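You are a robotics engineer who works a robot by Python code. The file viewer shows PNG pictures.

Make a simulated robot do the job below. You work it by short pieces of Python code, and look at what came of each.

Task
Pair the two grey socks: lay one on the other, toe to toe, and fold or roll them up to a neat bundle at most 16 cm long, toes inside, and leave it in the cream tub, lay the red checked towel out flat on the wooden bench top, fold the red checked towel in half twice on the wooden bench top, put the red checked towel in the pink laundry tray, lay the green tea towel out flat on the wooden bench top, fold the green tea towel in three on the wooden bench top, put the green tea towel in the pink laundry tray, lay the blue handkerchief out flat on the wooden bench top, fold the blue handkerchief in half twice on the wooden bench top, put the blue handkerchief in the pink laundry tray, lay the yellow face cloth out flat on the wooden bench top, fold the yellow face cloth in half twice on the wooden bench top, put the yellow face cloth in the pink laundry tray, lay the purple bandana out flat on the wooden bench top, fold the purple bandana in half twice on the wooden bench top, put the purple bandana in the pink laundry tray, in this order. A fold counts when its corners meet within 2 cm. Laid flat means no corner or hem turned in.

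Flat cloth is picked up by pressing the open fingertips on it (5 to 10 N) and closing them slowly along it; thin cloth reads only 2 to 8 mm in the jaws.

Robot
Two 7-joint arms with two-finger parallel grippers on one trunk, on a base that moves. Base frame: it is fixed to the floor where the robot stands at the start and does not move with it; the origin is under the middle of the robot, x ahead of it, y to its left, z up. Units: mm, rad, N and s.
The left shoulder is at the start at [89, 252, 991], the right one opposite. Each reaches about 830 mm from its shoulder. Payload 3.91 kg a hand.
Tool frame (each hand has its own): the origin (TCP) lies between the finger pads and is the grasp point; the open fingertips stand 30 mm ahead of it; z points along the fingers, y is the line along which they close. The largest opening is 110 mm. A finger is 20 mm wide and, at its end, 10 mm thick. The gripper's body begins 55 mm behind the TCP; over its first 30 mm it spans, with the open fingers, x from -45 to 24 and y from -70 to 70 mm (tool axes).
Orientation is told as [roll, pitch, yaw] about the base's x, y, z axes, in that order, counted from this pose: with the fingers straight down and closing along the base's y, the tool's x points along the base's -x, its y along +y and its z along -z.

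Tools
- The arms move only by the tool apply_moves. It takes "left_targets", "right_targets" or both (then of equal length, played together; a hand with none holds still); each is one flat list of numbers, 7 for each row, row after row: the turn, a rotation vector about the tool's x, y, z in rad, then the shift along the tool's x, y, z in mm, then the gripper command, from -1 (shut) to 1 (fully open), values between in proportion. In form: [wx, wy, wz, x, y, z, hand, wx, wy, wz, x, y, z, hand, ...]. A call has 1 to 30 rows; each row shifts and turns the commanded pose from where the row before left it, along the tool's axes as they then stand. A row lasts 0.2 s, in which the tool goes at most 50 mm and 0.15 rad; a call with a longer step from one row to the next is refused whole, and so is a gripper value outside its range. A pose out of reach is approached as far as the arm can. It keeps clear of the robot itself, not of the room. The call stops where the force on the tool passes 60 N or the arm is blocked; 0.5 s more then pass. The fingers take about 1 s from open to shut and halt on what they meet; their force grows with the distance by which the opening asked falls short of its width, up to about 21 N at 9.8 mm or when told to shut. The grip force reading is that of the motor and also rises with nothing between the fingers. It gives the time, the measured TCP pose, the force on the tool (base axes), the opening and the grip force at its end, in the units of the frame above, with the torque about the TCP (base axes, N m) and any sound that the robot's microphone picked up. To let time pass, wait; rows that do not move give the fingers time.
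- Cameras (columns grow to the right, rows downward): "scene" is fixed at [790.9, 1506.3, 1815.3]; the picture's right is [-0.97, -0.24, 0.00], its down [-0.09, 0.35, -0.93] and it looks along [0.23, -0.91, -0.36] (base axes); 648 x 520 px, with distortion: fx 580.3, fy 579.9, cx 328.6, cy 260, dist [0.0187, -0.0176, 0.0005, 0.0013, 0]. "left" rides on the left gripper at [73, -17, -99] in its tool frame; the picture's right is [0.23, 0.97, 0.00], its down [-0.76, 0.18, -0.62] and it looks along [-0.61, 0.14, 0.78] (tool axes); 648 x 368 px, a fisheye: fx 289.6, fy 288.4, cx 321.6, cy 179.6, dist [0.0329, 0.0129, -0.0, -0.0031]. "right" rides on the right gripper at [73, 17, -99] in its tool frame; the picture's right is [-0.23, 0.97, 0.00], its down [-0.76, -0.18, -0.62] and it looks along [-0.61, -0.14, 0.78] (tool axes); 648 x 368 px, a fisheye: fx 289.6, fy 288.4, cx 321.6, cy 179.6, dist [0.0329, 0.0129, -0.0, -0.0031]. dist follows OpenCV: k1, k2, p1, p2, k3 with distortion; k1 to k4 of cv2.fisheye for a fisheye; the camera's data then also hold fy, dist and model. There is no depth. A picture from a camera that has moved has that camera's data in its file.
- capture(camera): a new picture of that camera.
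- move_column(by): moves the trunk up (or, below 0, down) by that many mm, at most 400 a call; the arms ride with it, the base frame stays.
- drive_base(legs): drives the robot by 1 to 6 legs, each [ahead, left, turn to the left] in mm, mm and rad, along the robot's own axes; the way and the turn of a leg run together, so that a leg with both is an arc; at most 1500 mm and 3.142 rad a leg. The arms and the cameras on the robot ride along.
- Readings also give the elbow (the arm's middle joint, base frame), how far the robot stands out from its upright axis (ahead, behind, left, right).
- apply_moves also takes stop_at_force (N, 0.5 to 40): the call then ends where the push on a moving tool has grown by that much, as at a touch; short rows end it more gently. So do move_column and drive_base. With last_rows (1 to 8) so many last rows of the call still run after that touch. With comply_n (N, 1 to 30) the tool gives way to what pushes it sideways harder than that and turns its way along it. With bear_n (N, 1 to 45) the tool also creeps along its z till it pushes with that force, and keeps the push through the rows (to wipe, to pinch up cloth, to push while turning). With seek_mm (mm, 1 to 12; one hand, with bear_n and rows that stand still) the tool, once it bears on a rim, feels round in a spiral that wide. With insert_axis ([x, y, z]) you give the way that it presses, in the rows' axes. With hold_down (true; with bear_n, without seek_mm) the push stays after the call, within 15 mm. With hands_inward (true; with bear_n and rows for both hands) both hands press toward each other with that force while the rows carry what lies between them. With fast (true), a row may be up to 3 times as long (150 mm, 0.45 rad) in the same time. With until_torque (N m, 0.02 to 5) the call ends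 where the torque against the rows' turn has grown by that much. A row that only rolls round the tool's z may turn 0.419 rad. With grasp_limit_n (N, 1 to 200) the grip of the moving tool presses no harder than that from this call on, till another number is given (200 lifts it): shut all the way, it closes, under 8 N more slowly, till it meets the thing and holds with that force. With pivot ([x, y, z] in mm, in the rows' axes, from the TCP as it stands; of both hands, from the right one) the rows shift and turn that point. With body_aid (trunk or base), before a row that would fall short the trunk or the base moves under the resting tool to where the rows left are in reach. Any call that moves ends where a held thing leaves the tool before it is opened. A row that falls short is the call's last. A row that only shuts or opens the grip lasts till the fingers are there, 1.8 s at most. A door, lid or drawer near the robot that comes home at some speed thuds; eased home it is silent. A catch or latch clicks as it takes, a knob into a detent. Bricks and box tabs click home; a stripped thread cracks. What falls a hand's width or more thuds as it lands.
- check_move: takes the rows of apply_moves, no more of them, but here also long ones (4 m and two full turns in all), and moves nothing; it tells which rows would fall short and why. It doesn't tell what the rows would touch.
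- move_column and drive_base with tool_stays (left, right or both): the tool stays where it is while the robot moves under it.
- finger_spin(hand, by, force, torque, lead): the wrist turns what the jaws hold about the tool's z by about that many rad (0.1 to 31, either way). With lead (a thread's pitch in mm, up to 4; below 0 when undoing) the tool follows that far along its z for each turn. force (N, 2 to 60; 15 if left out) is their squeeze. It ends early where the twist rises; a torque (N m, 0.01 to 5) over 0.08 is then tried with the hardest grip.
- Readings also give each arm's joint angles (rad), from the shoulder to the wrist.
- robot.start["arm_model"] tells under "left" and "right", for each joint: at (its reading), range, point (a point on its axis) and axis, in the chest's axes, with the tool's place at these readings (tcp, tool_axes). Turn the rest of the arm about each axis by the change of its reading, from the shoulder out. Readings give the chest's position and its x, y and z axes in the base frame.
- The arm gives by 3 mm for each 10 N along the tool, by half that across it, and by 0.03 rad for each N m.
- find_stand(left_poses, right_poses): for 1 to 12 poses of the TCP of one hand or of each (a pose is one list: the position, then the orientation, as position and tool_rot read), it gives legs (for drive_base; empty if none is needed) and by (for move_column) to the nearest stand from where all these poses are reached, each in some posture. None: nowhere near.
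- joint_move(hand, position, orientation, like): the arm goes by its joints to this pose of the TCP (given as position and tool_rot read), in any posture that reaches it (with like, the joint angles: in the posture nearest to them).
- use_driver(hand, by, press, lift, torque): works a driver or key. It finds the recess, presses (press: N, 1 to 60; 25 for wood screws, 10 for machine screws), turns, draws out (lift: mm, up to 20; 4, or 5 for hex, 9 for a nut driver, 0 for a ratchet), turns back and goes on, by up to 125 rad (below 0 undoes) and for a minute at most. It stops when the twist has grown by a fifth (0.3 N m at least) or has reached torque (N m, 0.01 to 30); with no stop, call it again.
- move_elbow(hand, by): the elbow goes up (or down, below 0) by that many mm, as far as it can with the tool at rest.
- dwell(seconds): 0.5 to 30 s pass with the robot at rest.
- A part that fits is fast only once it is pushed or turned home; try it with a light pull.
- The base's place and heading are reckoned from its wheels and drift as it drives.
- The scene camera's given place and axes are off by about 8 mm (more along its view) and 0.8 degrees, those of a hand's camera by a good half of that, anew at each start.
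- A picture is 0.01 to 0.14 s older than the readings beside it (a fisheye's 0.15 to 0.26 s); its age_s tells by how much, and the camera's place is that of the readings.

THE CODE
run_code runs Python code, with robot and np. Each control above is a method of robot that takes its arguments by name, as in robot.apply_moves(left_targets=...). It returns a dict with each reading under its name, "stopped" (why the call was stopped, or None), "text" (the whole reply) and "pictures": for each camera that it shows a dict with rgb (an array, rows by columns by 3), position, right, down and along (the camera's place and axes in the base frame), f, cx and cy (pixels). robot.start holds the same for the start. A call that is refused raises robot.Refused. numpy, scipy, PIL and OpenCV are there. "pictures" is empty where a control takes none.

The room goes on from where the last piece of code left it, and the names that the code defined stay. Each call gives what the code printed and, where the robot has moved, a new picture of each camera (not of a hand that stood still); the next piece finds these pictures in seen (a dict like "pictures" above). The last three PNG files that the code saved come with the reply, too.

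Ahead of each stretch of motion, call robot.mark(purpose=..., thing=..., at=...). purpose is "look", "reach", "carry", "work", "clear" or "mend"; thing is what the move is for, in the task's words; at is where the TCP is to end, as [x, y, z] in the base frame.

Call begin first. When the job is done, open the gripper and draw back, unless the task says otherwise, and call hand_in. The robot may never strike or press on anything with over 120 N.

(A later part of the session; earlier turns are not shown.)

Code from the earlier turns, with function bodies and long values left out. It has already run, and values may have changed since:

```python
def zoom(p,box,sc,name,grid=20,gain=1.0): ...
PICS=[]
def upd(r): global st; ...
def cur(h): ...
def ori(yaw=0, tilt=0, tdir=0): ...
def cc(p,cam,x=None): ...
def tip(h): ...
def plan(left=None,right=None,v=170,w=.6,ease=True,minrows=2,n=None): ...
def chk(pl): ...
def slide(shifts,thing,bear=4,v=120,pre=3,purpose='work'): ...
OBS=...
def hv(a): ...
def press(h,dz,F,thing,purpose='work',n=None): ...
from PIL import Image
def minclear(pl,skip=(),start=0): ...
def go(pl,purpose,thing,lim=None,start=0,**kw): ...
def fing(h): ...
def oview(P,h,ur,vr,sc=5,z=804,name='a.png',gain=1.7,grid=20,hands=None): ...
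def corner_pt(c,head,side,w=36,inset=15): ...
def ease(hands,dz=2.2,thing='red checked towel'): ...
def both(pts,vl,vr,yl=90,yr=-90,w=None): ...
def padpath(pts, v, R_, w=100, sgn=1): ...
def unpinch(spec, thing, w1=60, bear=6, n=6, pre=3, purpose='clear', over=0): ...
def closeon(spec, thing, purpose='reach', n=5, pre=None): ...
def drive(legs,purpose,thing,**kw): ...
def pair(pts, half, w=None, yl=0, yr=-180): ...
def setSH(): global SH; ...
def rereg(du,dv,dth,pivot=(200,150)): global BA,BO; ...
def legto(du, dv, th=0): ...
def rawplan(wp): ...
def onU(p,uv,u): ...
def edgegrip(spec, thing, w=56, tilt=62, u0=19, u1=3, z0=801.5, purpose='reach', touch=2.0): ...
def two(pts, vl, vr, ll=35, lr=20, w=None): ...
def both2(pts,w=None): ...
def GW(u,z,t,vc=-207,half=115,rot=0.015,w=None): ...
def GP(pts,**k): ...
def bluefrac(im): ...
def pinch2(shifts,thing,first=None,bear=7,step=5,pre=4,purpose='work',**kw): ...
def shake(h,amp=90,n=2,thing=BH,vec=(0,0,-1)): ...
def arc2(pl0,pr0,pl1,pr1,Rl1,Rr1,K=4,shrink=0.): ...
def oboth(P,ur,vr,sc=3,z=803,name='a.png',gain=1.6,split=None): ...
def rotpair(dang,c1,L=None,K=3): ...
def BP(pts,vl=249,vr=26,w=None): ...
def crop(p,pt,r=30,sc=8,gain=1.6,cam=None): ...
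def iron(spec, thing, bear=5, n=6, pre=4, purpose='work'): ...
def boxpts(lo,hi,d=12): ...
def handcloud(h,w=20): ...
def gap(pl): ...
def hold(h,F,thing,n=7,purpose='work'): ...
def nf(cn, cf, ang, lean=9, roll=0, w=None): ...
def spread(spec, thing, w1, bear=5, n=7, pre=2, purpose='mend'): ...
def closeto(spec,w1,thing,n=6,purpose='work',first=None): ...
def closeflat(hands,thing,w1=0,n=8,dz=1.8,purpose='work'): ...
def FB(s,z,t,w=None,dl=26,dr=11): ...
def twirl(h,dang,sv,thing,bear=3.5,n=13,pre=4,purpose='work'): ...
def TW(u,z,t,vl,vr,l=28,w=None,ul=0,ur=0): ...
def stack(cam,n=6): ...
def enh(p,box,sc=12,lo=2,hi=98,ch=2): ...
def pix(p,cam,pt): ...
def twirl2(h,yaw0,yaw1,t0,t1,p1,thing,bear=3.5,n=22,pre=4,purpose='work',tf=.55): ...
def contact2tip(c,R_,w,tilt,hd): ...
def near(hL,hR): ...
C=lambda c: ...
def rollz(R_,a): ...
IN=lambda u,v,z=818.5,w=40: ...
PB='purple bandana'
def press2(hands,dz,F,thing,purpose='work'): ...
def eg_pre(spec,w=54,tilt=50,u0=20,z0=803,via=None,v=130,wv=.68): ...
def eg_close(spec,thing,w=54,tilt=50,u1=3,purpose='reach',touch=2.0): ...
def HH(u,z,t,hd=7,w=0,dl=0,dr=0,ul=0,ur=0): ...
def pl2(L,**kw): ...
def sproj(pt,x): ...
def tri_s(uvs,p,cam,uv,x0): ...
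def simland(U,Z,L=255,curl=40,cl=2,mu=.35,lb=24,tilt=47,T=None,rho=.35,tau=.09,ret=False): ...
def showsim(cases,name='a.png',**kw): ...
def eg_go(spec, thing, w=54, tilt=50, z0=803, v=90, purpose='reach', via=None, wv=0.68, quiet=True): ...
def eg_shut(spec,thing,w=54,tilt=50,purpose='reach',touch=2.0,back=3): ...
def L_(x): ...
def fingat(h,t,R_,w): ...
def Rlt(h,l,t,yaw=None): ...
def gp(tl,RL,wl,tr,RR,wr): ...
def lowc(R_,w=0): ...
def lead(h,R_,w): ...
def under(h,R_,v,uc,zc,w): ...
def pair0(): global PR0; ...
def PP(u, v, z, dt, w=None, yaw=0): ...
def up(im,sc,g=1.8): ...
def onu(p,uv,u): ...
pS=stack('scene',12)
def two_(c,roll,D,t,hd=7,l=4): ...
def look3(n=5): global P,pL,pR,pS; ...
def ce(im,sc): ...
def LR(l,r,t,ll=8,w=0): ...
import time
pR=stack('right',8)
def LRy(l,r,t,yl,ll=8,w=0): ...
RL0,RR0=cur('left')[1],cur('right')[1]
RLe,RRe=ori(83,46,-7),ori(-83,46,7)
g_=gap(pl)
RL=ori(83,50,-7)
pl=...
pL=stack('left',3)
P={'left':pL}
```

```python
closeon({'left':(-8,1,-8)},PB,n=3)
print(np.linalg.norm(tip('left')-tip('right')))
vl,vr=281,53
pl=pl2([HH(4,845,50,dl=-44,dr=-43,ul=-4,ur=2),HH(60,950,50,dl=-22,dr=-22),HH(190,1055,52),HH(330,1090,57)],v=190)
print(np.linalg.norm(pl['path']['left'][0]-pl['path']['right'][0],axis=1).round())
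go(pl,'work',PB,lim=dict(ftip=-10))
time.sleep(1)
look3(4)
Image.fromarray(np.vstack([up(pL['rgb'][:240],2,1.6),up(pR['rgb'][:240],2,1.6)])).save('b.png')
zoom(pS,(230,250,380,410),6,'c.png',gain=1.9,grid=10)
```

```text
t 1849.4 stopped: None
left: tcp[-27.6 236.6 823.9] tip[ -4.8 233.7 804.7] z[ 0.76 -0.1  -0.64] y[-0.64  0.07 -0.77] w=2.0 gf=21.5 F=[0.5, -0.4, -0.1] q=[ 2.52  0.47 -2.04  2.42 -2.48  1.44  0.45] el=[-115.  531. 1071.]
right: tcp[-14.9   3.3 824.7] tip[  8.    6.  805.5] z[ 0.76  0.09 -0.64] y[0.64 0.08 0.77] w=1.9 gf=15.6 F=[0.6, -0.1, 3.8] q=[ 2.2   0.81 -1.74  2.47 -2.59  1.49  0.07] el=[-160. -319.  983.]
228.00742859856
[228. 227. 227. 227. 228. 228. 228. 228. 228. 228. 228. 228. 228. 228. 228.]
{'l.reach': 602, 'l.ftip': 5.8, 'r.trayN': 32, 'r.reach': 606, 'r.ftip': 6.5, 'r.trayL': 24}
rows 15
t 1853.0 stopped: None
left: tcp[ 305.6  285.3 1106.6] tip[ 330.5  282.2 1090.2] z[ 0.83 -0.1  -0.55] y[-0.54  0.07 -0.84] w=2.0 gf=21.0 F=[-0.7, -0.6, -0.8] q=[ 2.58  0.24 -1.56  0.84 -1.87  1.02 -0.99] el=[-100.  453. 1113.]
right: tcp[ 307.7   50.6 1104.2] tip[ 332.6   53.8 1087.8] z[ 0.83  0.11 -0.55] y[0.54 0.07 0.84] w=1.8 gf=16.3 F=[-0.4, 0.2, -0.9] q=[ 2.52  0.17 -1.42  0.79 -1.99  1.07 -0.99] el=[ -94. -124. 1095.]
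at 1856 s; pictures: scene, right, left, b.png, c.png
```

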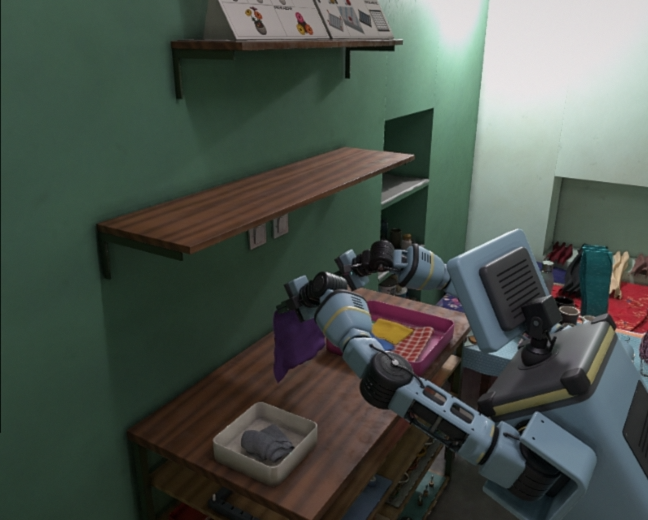

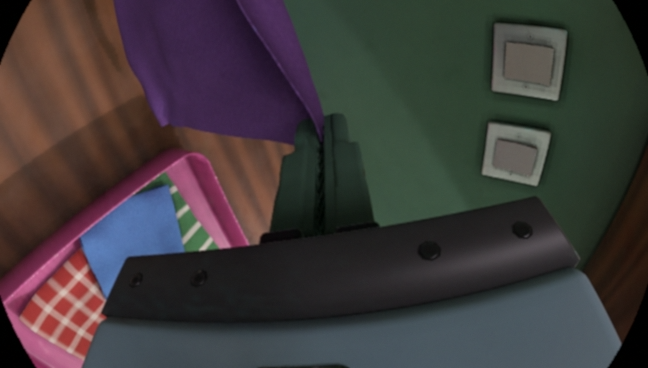

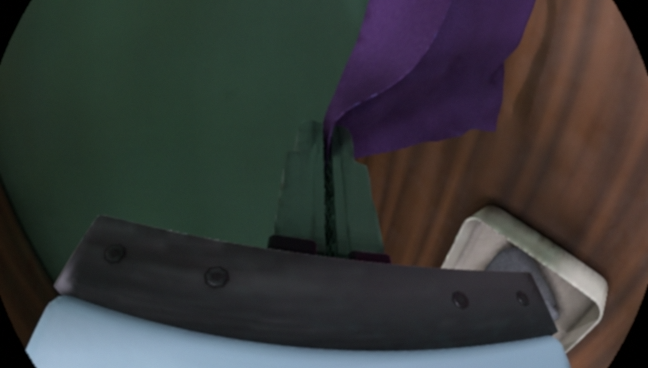

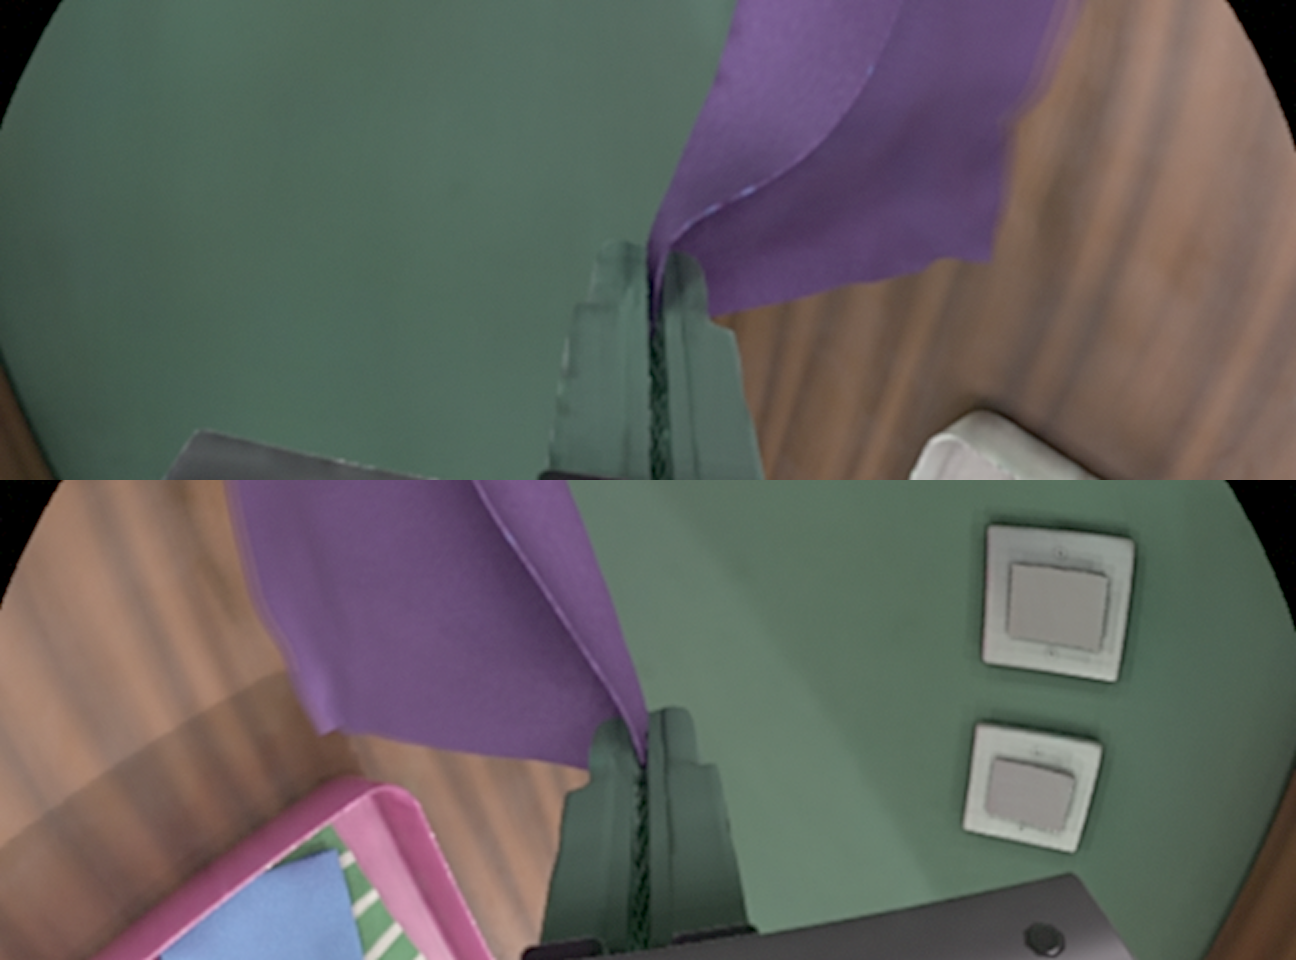

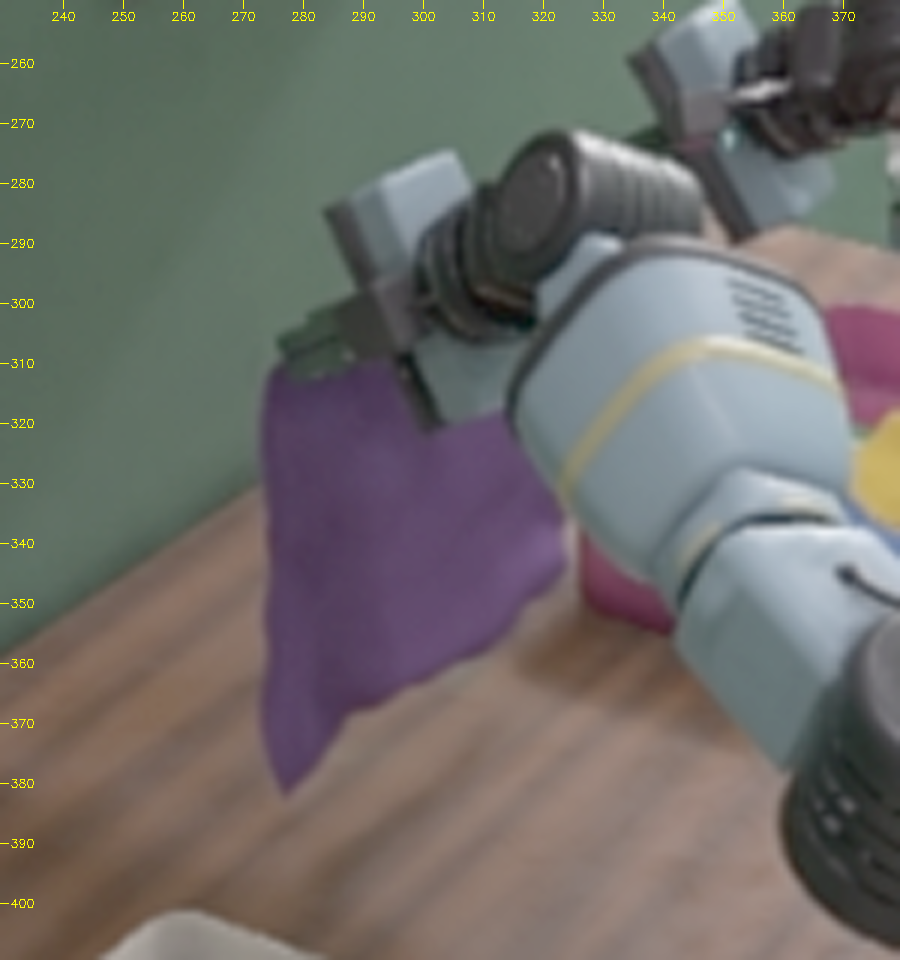

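```python
look3(4)
cR=cc(pR,'right');cL=cc(pL,'left');cS=cc(pS,'scene')
off=np.array([277,309.5])-pix(pS,'scene',tip('left'));print(off)
print('L',[L_(onu(cL,(496,130),u)) for u in(310,320,330,340,350)])
print('S',[L_(onu(cS,np.array((277.3,381.5))-off,u)) for u in(310,320,330,340,350)])
print('R',[L_(onu(cR,(163,126),u)) for u in(310,320,330,340,350)])
print('S',[L_(onu(cS,np.array((324,343))-off,u)) for u in(310,320,330,340,350)])
Image.fromarray(ce(pL['rgb'][0:200,290:560],4)).save('a.png');Image.fromarray(ce(pR['rgb'][0:200,90:360],4)).save('b.png')
for i in range(len(PICS)):
    o,s=PICS[i]
    if 1440<s['time_s']<1600 and 'left' in o and 'right' in o and s['left_width']<4 and s['right_width']<4: print(i,s['time_s'],s['left_position'],end=' | ')
```

```text
[  9.4150727  -15.41582283]
L [[310, 280, 921], [320, 288, 890], [330, 295, 859], [340, 303, 827], [350, 310, 796]]
S [[310, 326, 898], [320, 311, 885], [330, 296, 873], [340, 281, 860], [350, 266, 848]]
R [[310, 57, 946], [320, 51, 920], [330, 44, 894], [340, 38, 868], [350, 32, 841]]
S [[310, 58, 873], [320, 39, 860], [330, 20, 847], [340, 2, 835], [350, -17, 822]]
409 1534.9 [1354.8, 197.7, 833.2] | 412 1545.3 [1354.0, 196.5, 832.9] | 413 1549.2 [1353.9, 196.8, 832.9] | 414 1553.7 [1353.9, 196.8, 832.9] | 415 1561.3 [1170.6, 223.9, 833.6] | 416 1564.3 [1017.1, 278.3, 835.0] | 417 1566.3 [1147.9, 218.2, 855.6] | 418 1570.4 [994.0, 269.1, 834.4] | 421 1580.5 [943.3, 280.4, 822.4] | 422 1584.5 [1235.8, 215.7, 1104.3] | 423 1590.5 [979.4, 270.0, 832.3] | 425 1599.3 [944.4, 282.1, 825.1] |
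at 1856 s; pictures: a.png, b.png
```

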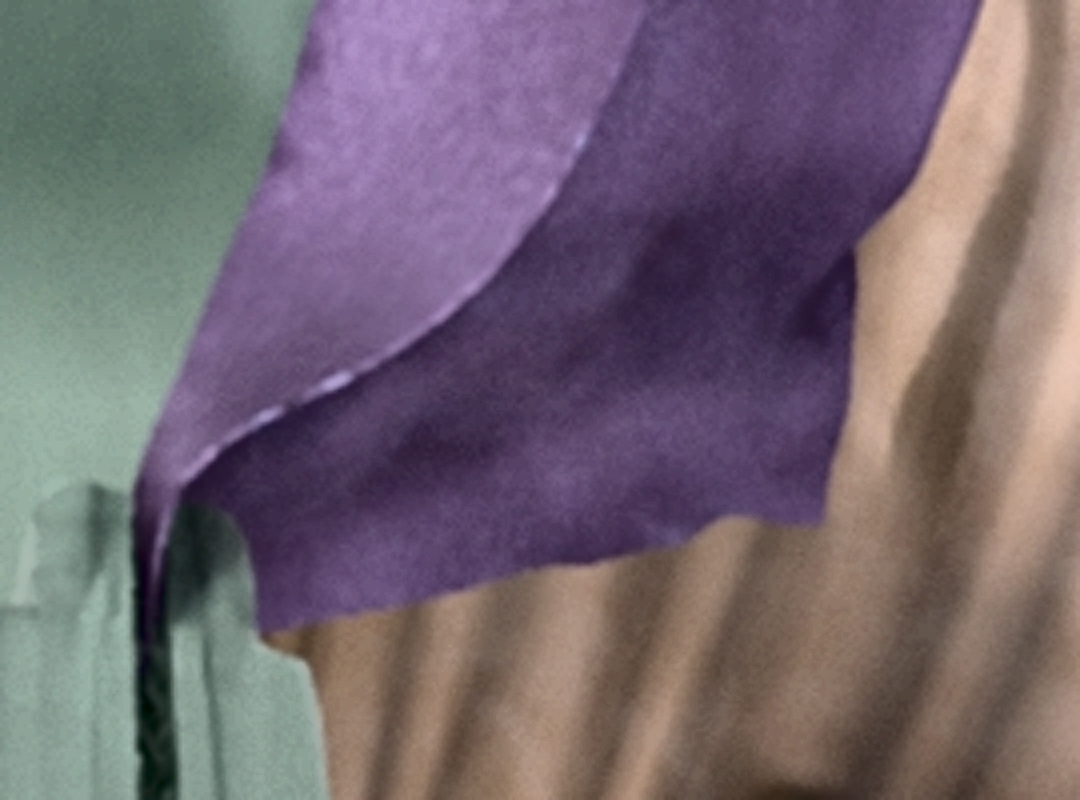

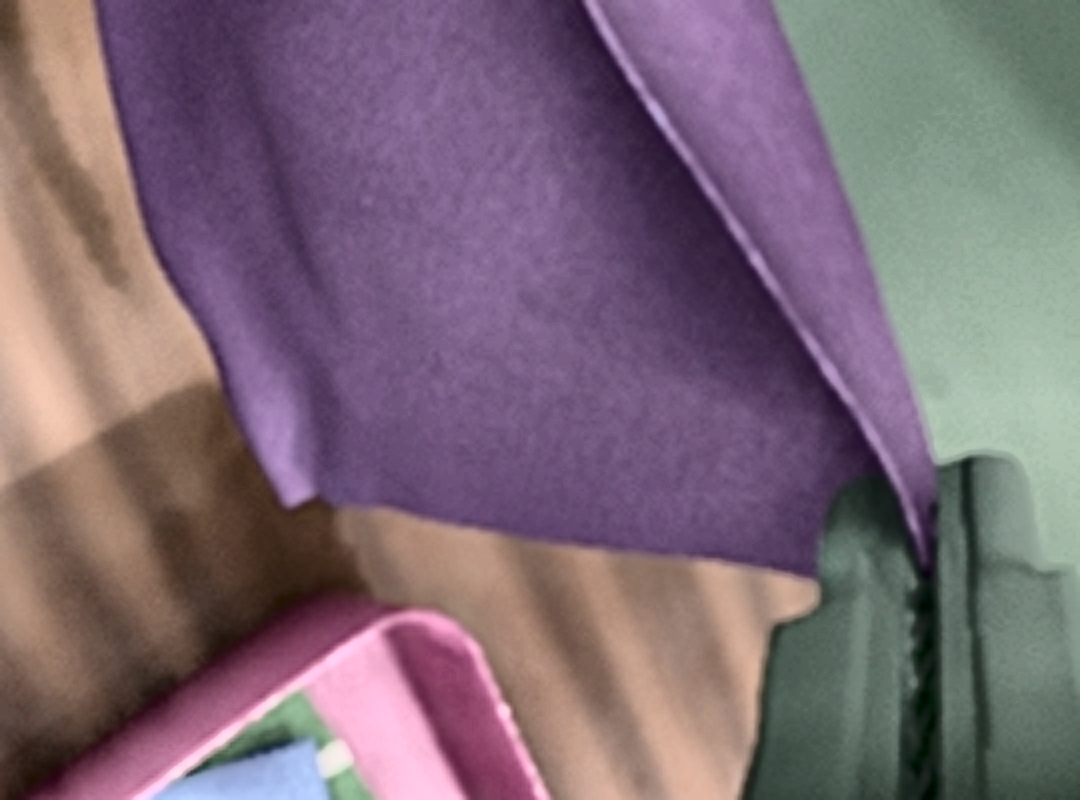

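```python
o=PICS[422][0];o2=PICS[423][0]
Image.fromarray(np.vstack([np.hstack([up(o['left']['rgb'][:240],1,1.6),up(o['right']['rgb'][:240],1,1.6)]),np.hstack([up(o2['left']['rgb'][:240],1,1.6),up(o2['right']['rgb'][:240],1,1.6)])])).save('c.png')
def scl(L,u1=42,u0=None):
    k=(L-0)/249;U=np.array([330,232,168,112,68,42.]);Z=np.array([1075,1046,930,862,830,816.])
    return list(np.round(u1+(U-42)*k)),list(np.round(816+(Z-816)*k))
cs=[scl(228),([330,238,176,120,72,42],[1052,1026,920,858,829,816]),([330,232,168,112,68,42],[1052,1026,918,856,828,816]),([310,225,168,112,68,42],[1052,1030,925,858,828,816])]
print(cs[0])
for L in(222,232):
    for lb in(18,24):
        print(L,lb,[simland(U,Z,L=L,lb=lb,curl=c,tilt=55)[:3] for U,Z in cs[:3] for c in(40,)])
```

```text
([np.float64(306.0), np.float64(216.0), np.float64(157.0), np.float64(106.0), np.float64(66.0), np.float64(42.0)], [np.float64(1053.0), np.float64(1027.0), np.float64(920.0), np.float64(858.0), np.float64(829.0), np.float64(816.0)])
222 18 [((0.33, 33, 37, 293, np.float64(-0.3)), 261, 90), ((0.33, 34, 38, 316, np.float64(-0.31)), 261, 90), ((0.33, 36, 41, 312, np.float64(-0.39)), 261, 90)]
222 24 [((0.32, 21, 39, 293, np.float64(-0.36)), 261, 86), ((0.32, 22, 40, 316, np.float64(-0.32)), 261, 85), ((0.33, 24, 43, 313, np.float64(-0.44)), 261, 86)]
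232 18 [((0.3, 27, 33, 304, np.float64(-0.17)), 271, 90), ((0.3, 28, 33, 328, np.float64(-0.16)), 271, 90), ((0.31, 35, 36, 325, np.float64(-0.2)), 271, 90)]
232 24 [((0.3, 20, 35, 304, np.float64(-0.21)), 271, 87), ((0.3, 21, 36, 328, np.float64(-0.17)), 271, 87), ((0.3, 25, 39, 325, np.float64(-0.31)), 272, 87)]
at 1856 s; pictures: c.png
```

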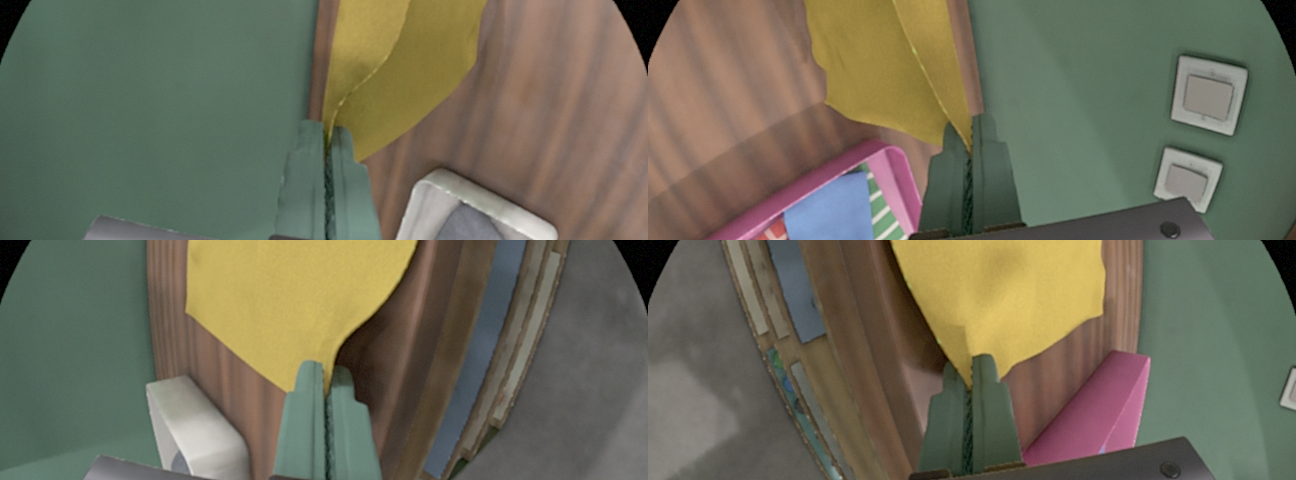

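```python
vl,vr=283,52
go(pl2([HH(330,1052,57,hd=10,ul=-3,ur=3)],v=60),'work',PB)
time.sleep(1)
look3(3)
Image.fromarray(np.vstack([up(pL['rgb'][:240],2,1.6),up(pR['rgb'][:240],2,1.6)])).save('b.png')
zoom(pS,(230,260,380,420),6,'c.png',gain=1.9,grid=10)
```

```text
{'l.reach': 601, 'r.reach': 607}
rows 5
t 1857.4 stopped: None
left: tcp[ 302.   286.3 1068.9] tip[ 326.9  282.  1052.6] z[ 0.83 -0.14 -0.54] y[-0.53  0.1  -0.84] w=2.0 gf=21.5 F=[0.1, 0.3, -0.2] q=[ 2.52  0.32 -1.57  0.99 -1.91  0.96 -0.94] el=[-100.  483. 1090.]
right: tcp[ 306.2   48.8 1067.5] tip[ 330.9   53.1 1051. ] z[ 0.82  0.14 -0.55] y[0.54 0.09 0.84] w=1.8 gf=15.6 F=[-0.2, -0.5, -0.5] q=[ 2.46  0.23 -1.44  0.91 -2.02  1.02 -0.96] el=[ -92. -147. 1076.]
at 1858 s; pictures: scene, right, left, b.png, c.png
```

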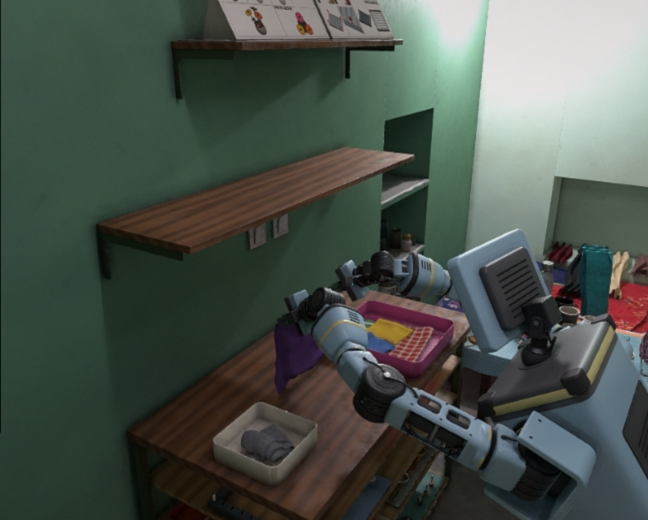

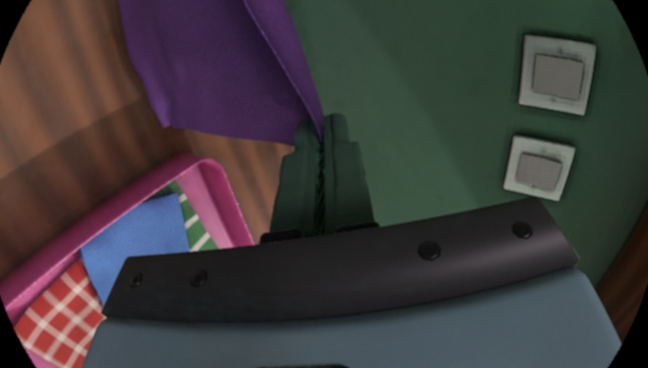

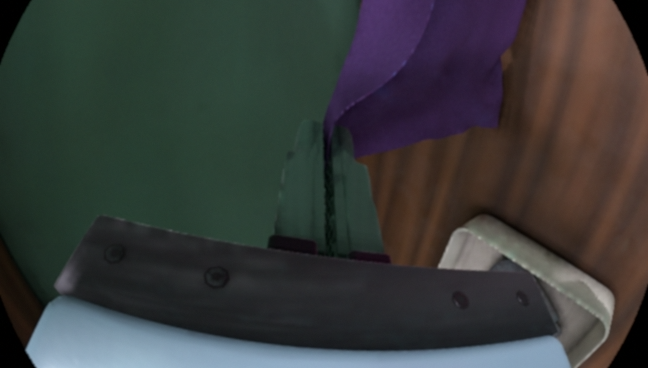

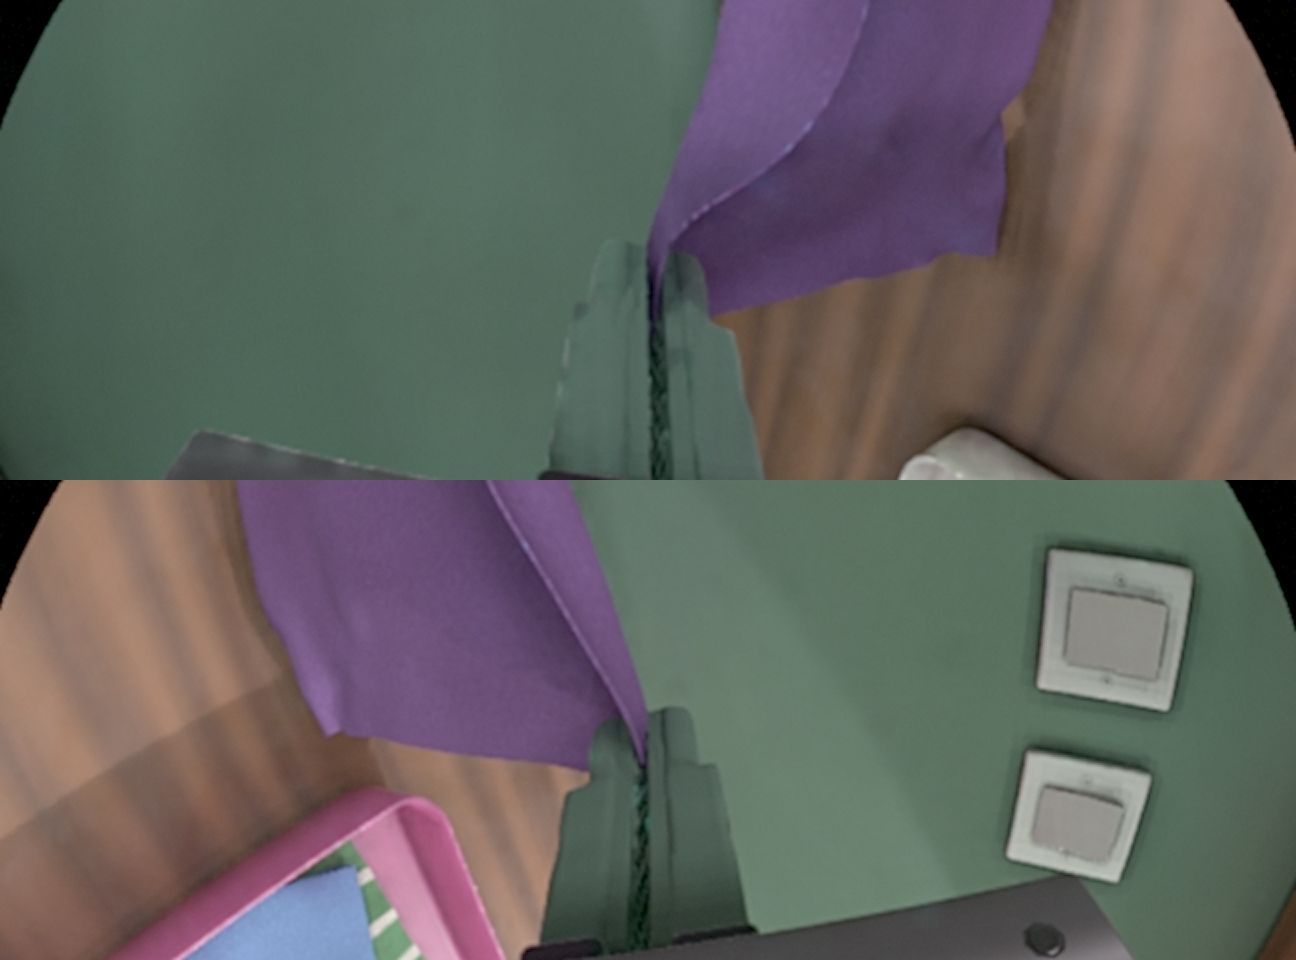

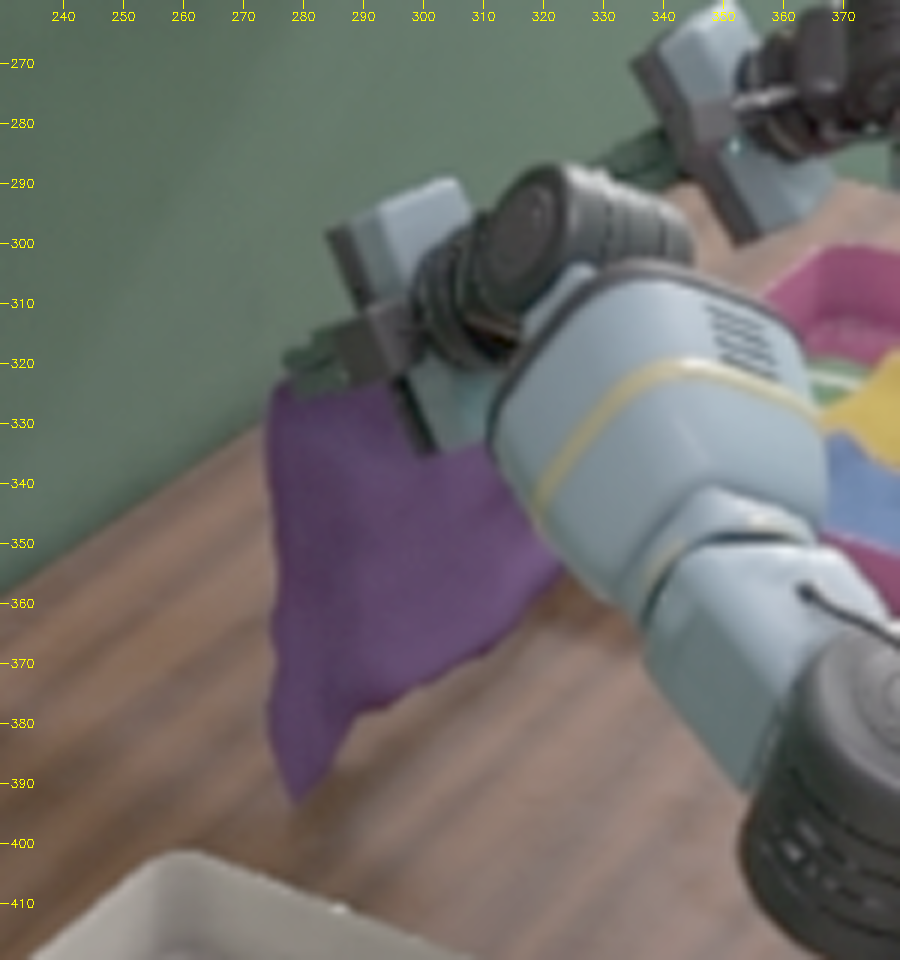

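```python
vl,vr=284,51
U_=[330,232,168,114,72,50];Z_=[1052,1026,918,856,828,816]
L=[HH(u,z,t,hd=10,ul=-4,ur=4) for u,z,t in zip(U_[1:],Z_[1:],(55,53,51,50,50))]+[HH(44,814,50,hd=10,ul=-5,ur=5)]
pl=rawplan(dict(left=[a for a,b in L],right=[b for a,b in L]))
print(minclear(pl),min(gap(pl)),chk(pl))
go(pl,'work',PB,fast=True)
look3(3)
oboth(P,(-20,340),(-20,340),sc=3,z=803,name='a.png')
Image.fromarray(np.vstack([up(pL['rgb'][:240],2,1.6),up(pR['rgb'][:240],2,1.6)])).save('b.png')
zoom(pS,(270,330,430,450),6,'c.png',gain=1.9,grid=10)
```

```text
{('left', 'reach'): 491, ('left', 'bench'): 51, ('left', 'ftip'): 5.3, ('left', 'tub'): 58, ('right', 'bench'): 45, ('right', 'trayN'): 21, ('right', 'reach'): 503, ('right', 'ftip'): 5.3, ('right', 'trayL'): 13} 62 every row is in reach
{'l.reach': 491, 'l.bench': 51, 'l.ftip': 5.3, 'l.tub': 58, 'r.bench': 45, 'r.trayN': 21, 'r.reach': 503, 'r.ftip': 5.3, 'r.trayL': 13}
rows 6
t 1860.0 stopped: None
left: tcp[ 16.9 287.5 833.3] tip[ 39.5 283.4 814. ] z[ 0.75 -0.14 -0.64] y[-0.63  0.11 -0.77] w=2.0 gf=21.2 F=[-0.3, -0.4, 0.5] q=[ 2.31  0.77 -1.8   2.36 -2.53  1.34  0.03] el=[-152.  616. 1009.]
right: tcp[ 27.2  45.5 831. ] tip[ 49.8  49.6 811.8] z[ 0.76  0.14 -0.64] y[0.63 0.11 0.77] w=1.8 gf=16.3 F=[0.0, -0.1, 0.5] q=[ 2.19  0.69 -1.67  2.3  -2.54  1.42 -0.02] el=[-135. -288.  977.]
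at 1860 s; pictures: scene, right, left, a.png, b.png, c.png
```

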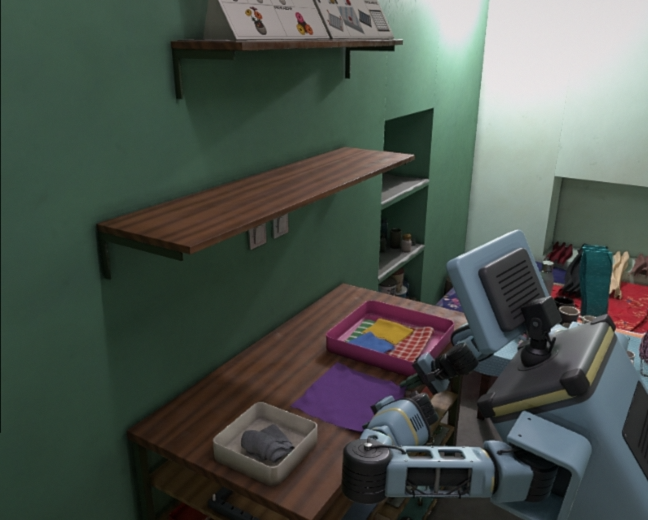

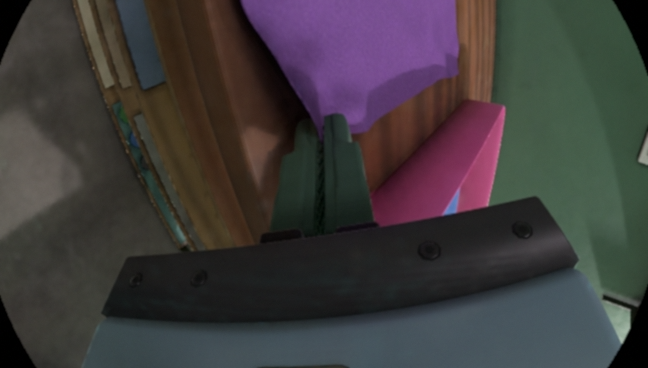

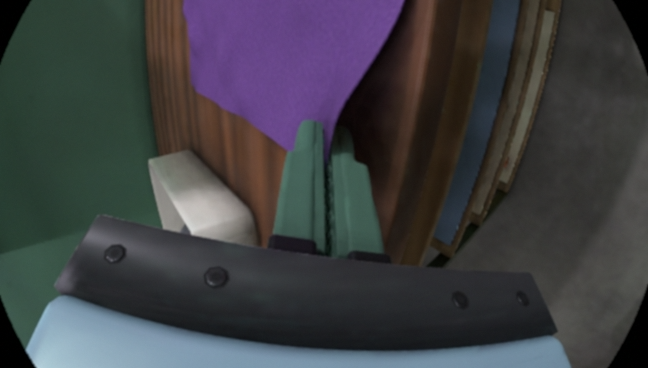

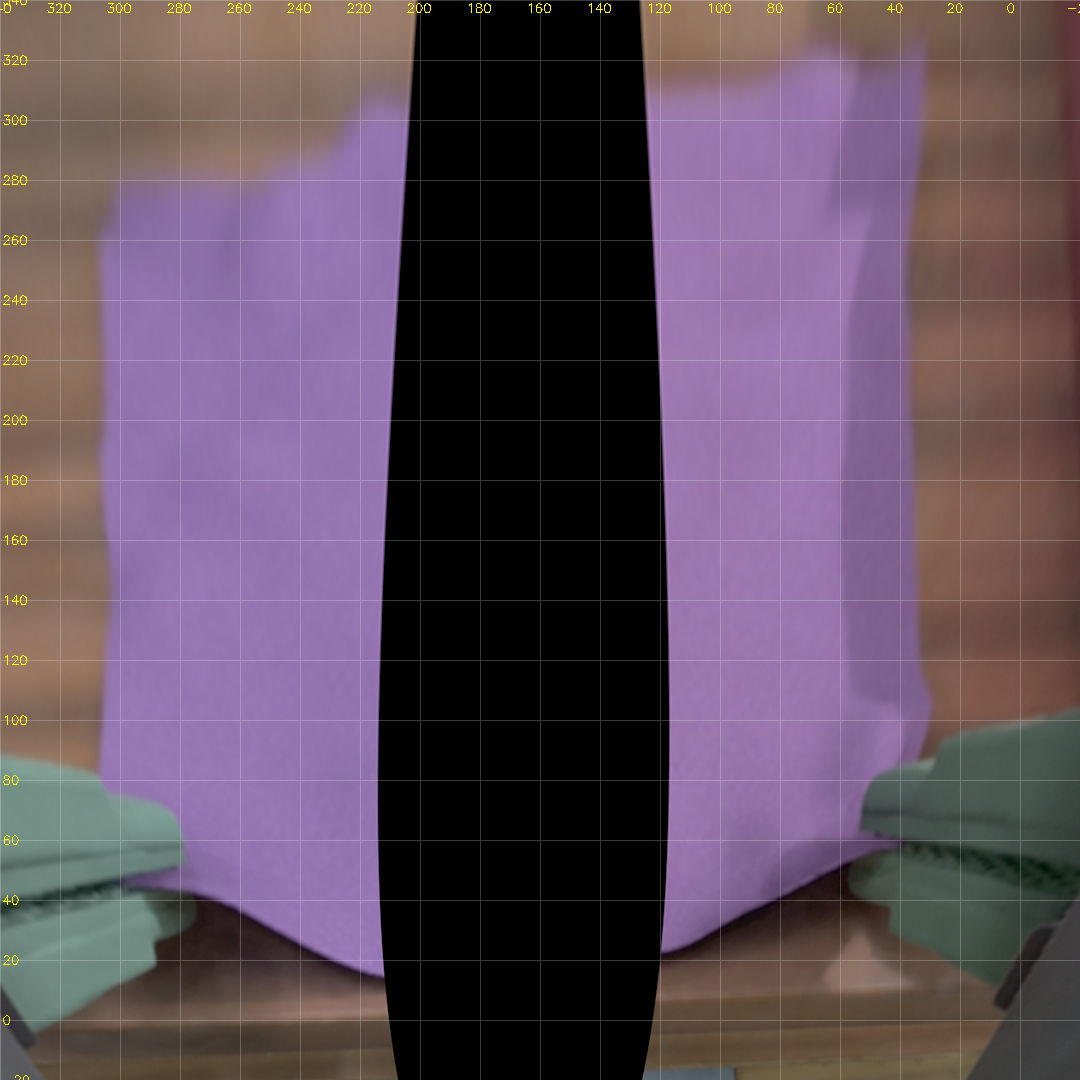

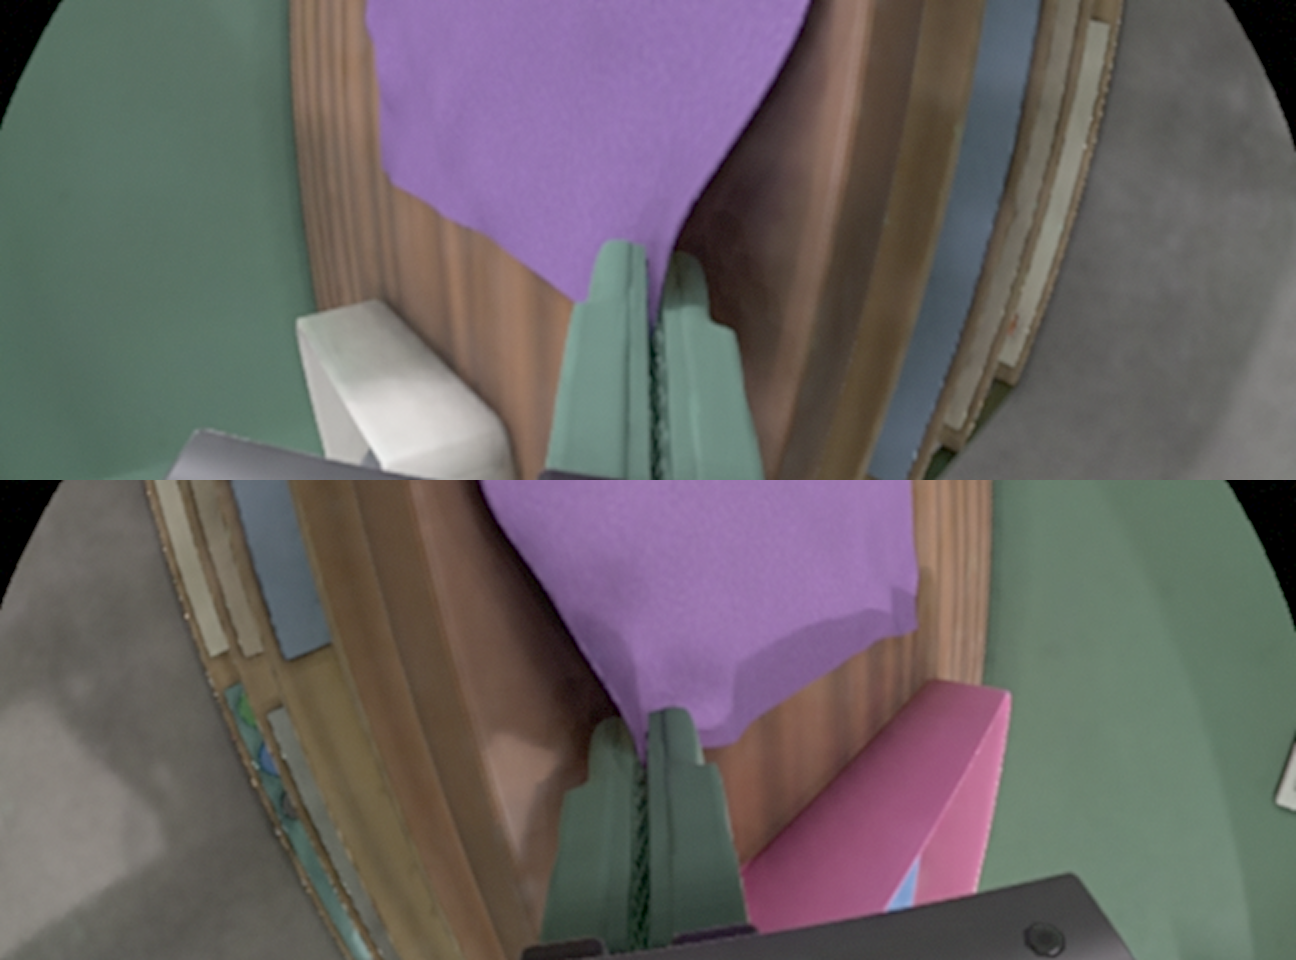

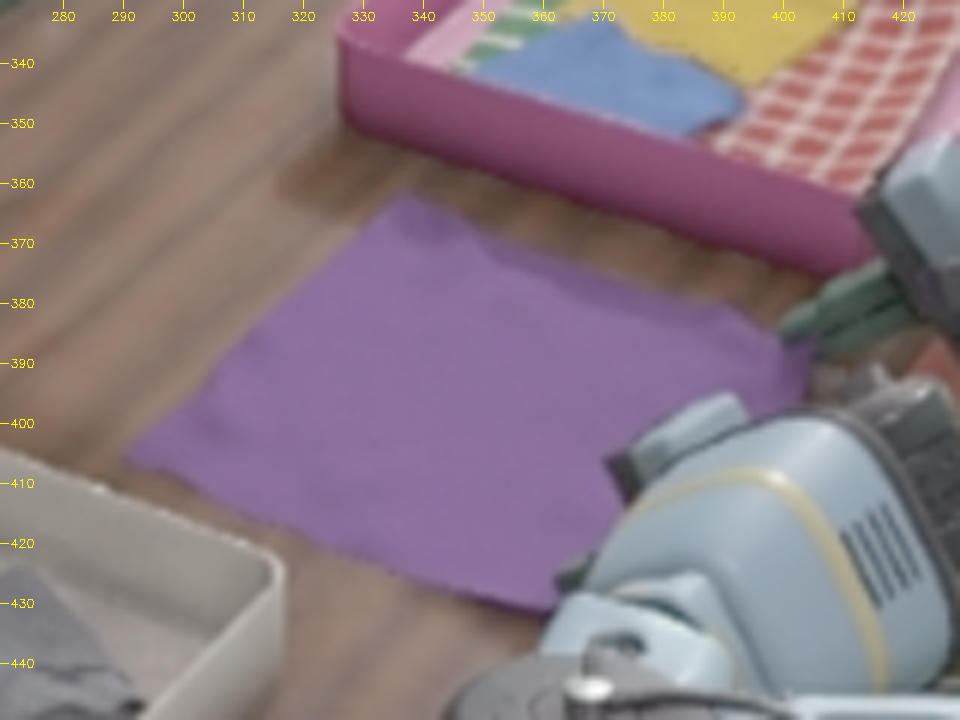

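```python
wp={}
for h,ue in(('left',1),('right',11)):
    R_=cur(h)[1];t_=tip(h);y_=R_[:,1]*np.sign(R_[2,1]);t_[2]=813.5;sg=1 if h=='left' else -1
    R2=ori(sg*83,50,-sg*7)
    wp[h]=[(t_+y_*6,None,14),(t_+y_*11+[-8,0,0],None,24),(t_+y_*12+[-42,0,0],None,28),(np.array([ue-8,t_[1],814]),R2,56)]
go(plan(**wp,v=90),'clear',PB,lim=dict(ftip=-40))
upd(robot.dwell(seconds=1.2))
look3(4)
oboth(P,(-20,340),(-20,340),sc=3,z=803,name='a.png')
Image.fromarray(np.vstack([up(pL['rgb'][:240],2,1.6),up(pR['rgb'][:240],2,1.6)])).save('b.png')
zoom(pS,(270,330,430,450),6,'c.png',gain=1.9,grid=10)
```

```text
{'l.reach': 296, 'l.ftip': -16.1, 'r.bench': 54, 'r.trayN': 43, 'r.reach': 314, 'r.ftip': -16.1, 'r.trayL': 38}
rows 6
t 1861.5 stopped: None
left: tcp[-30.2 286.6 833.3] tip[ -7.4 283.8 814.1] z[ 0.76 -0.1  -0.64] y[-0.64  0.08 -0.77] w=56.0 gf=0.0 F=[1.0, -0.7, 0.3] q=[ 2.3   0.74 -1.81  2.5  -2.54  1.52  0.17] el=[-144.  607. 1010.]
right: tcp[-20.4  48.7 834.8] tip[  2.4  51.6 815.6] z[ 0.76  0.1  -0.64] y[0.64 0.08 0.77] w=56.0 gf=0.1 F=[0.3, -0.4, -0.1] q=[ 2.17  0.64 -1.66  2.44 -2.54  1.62  0.11] el=[-125. -276.  977.]
at 1863 s; pictures: scene, right, left, a.png, b.png, c.png
```

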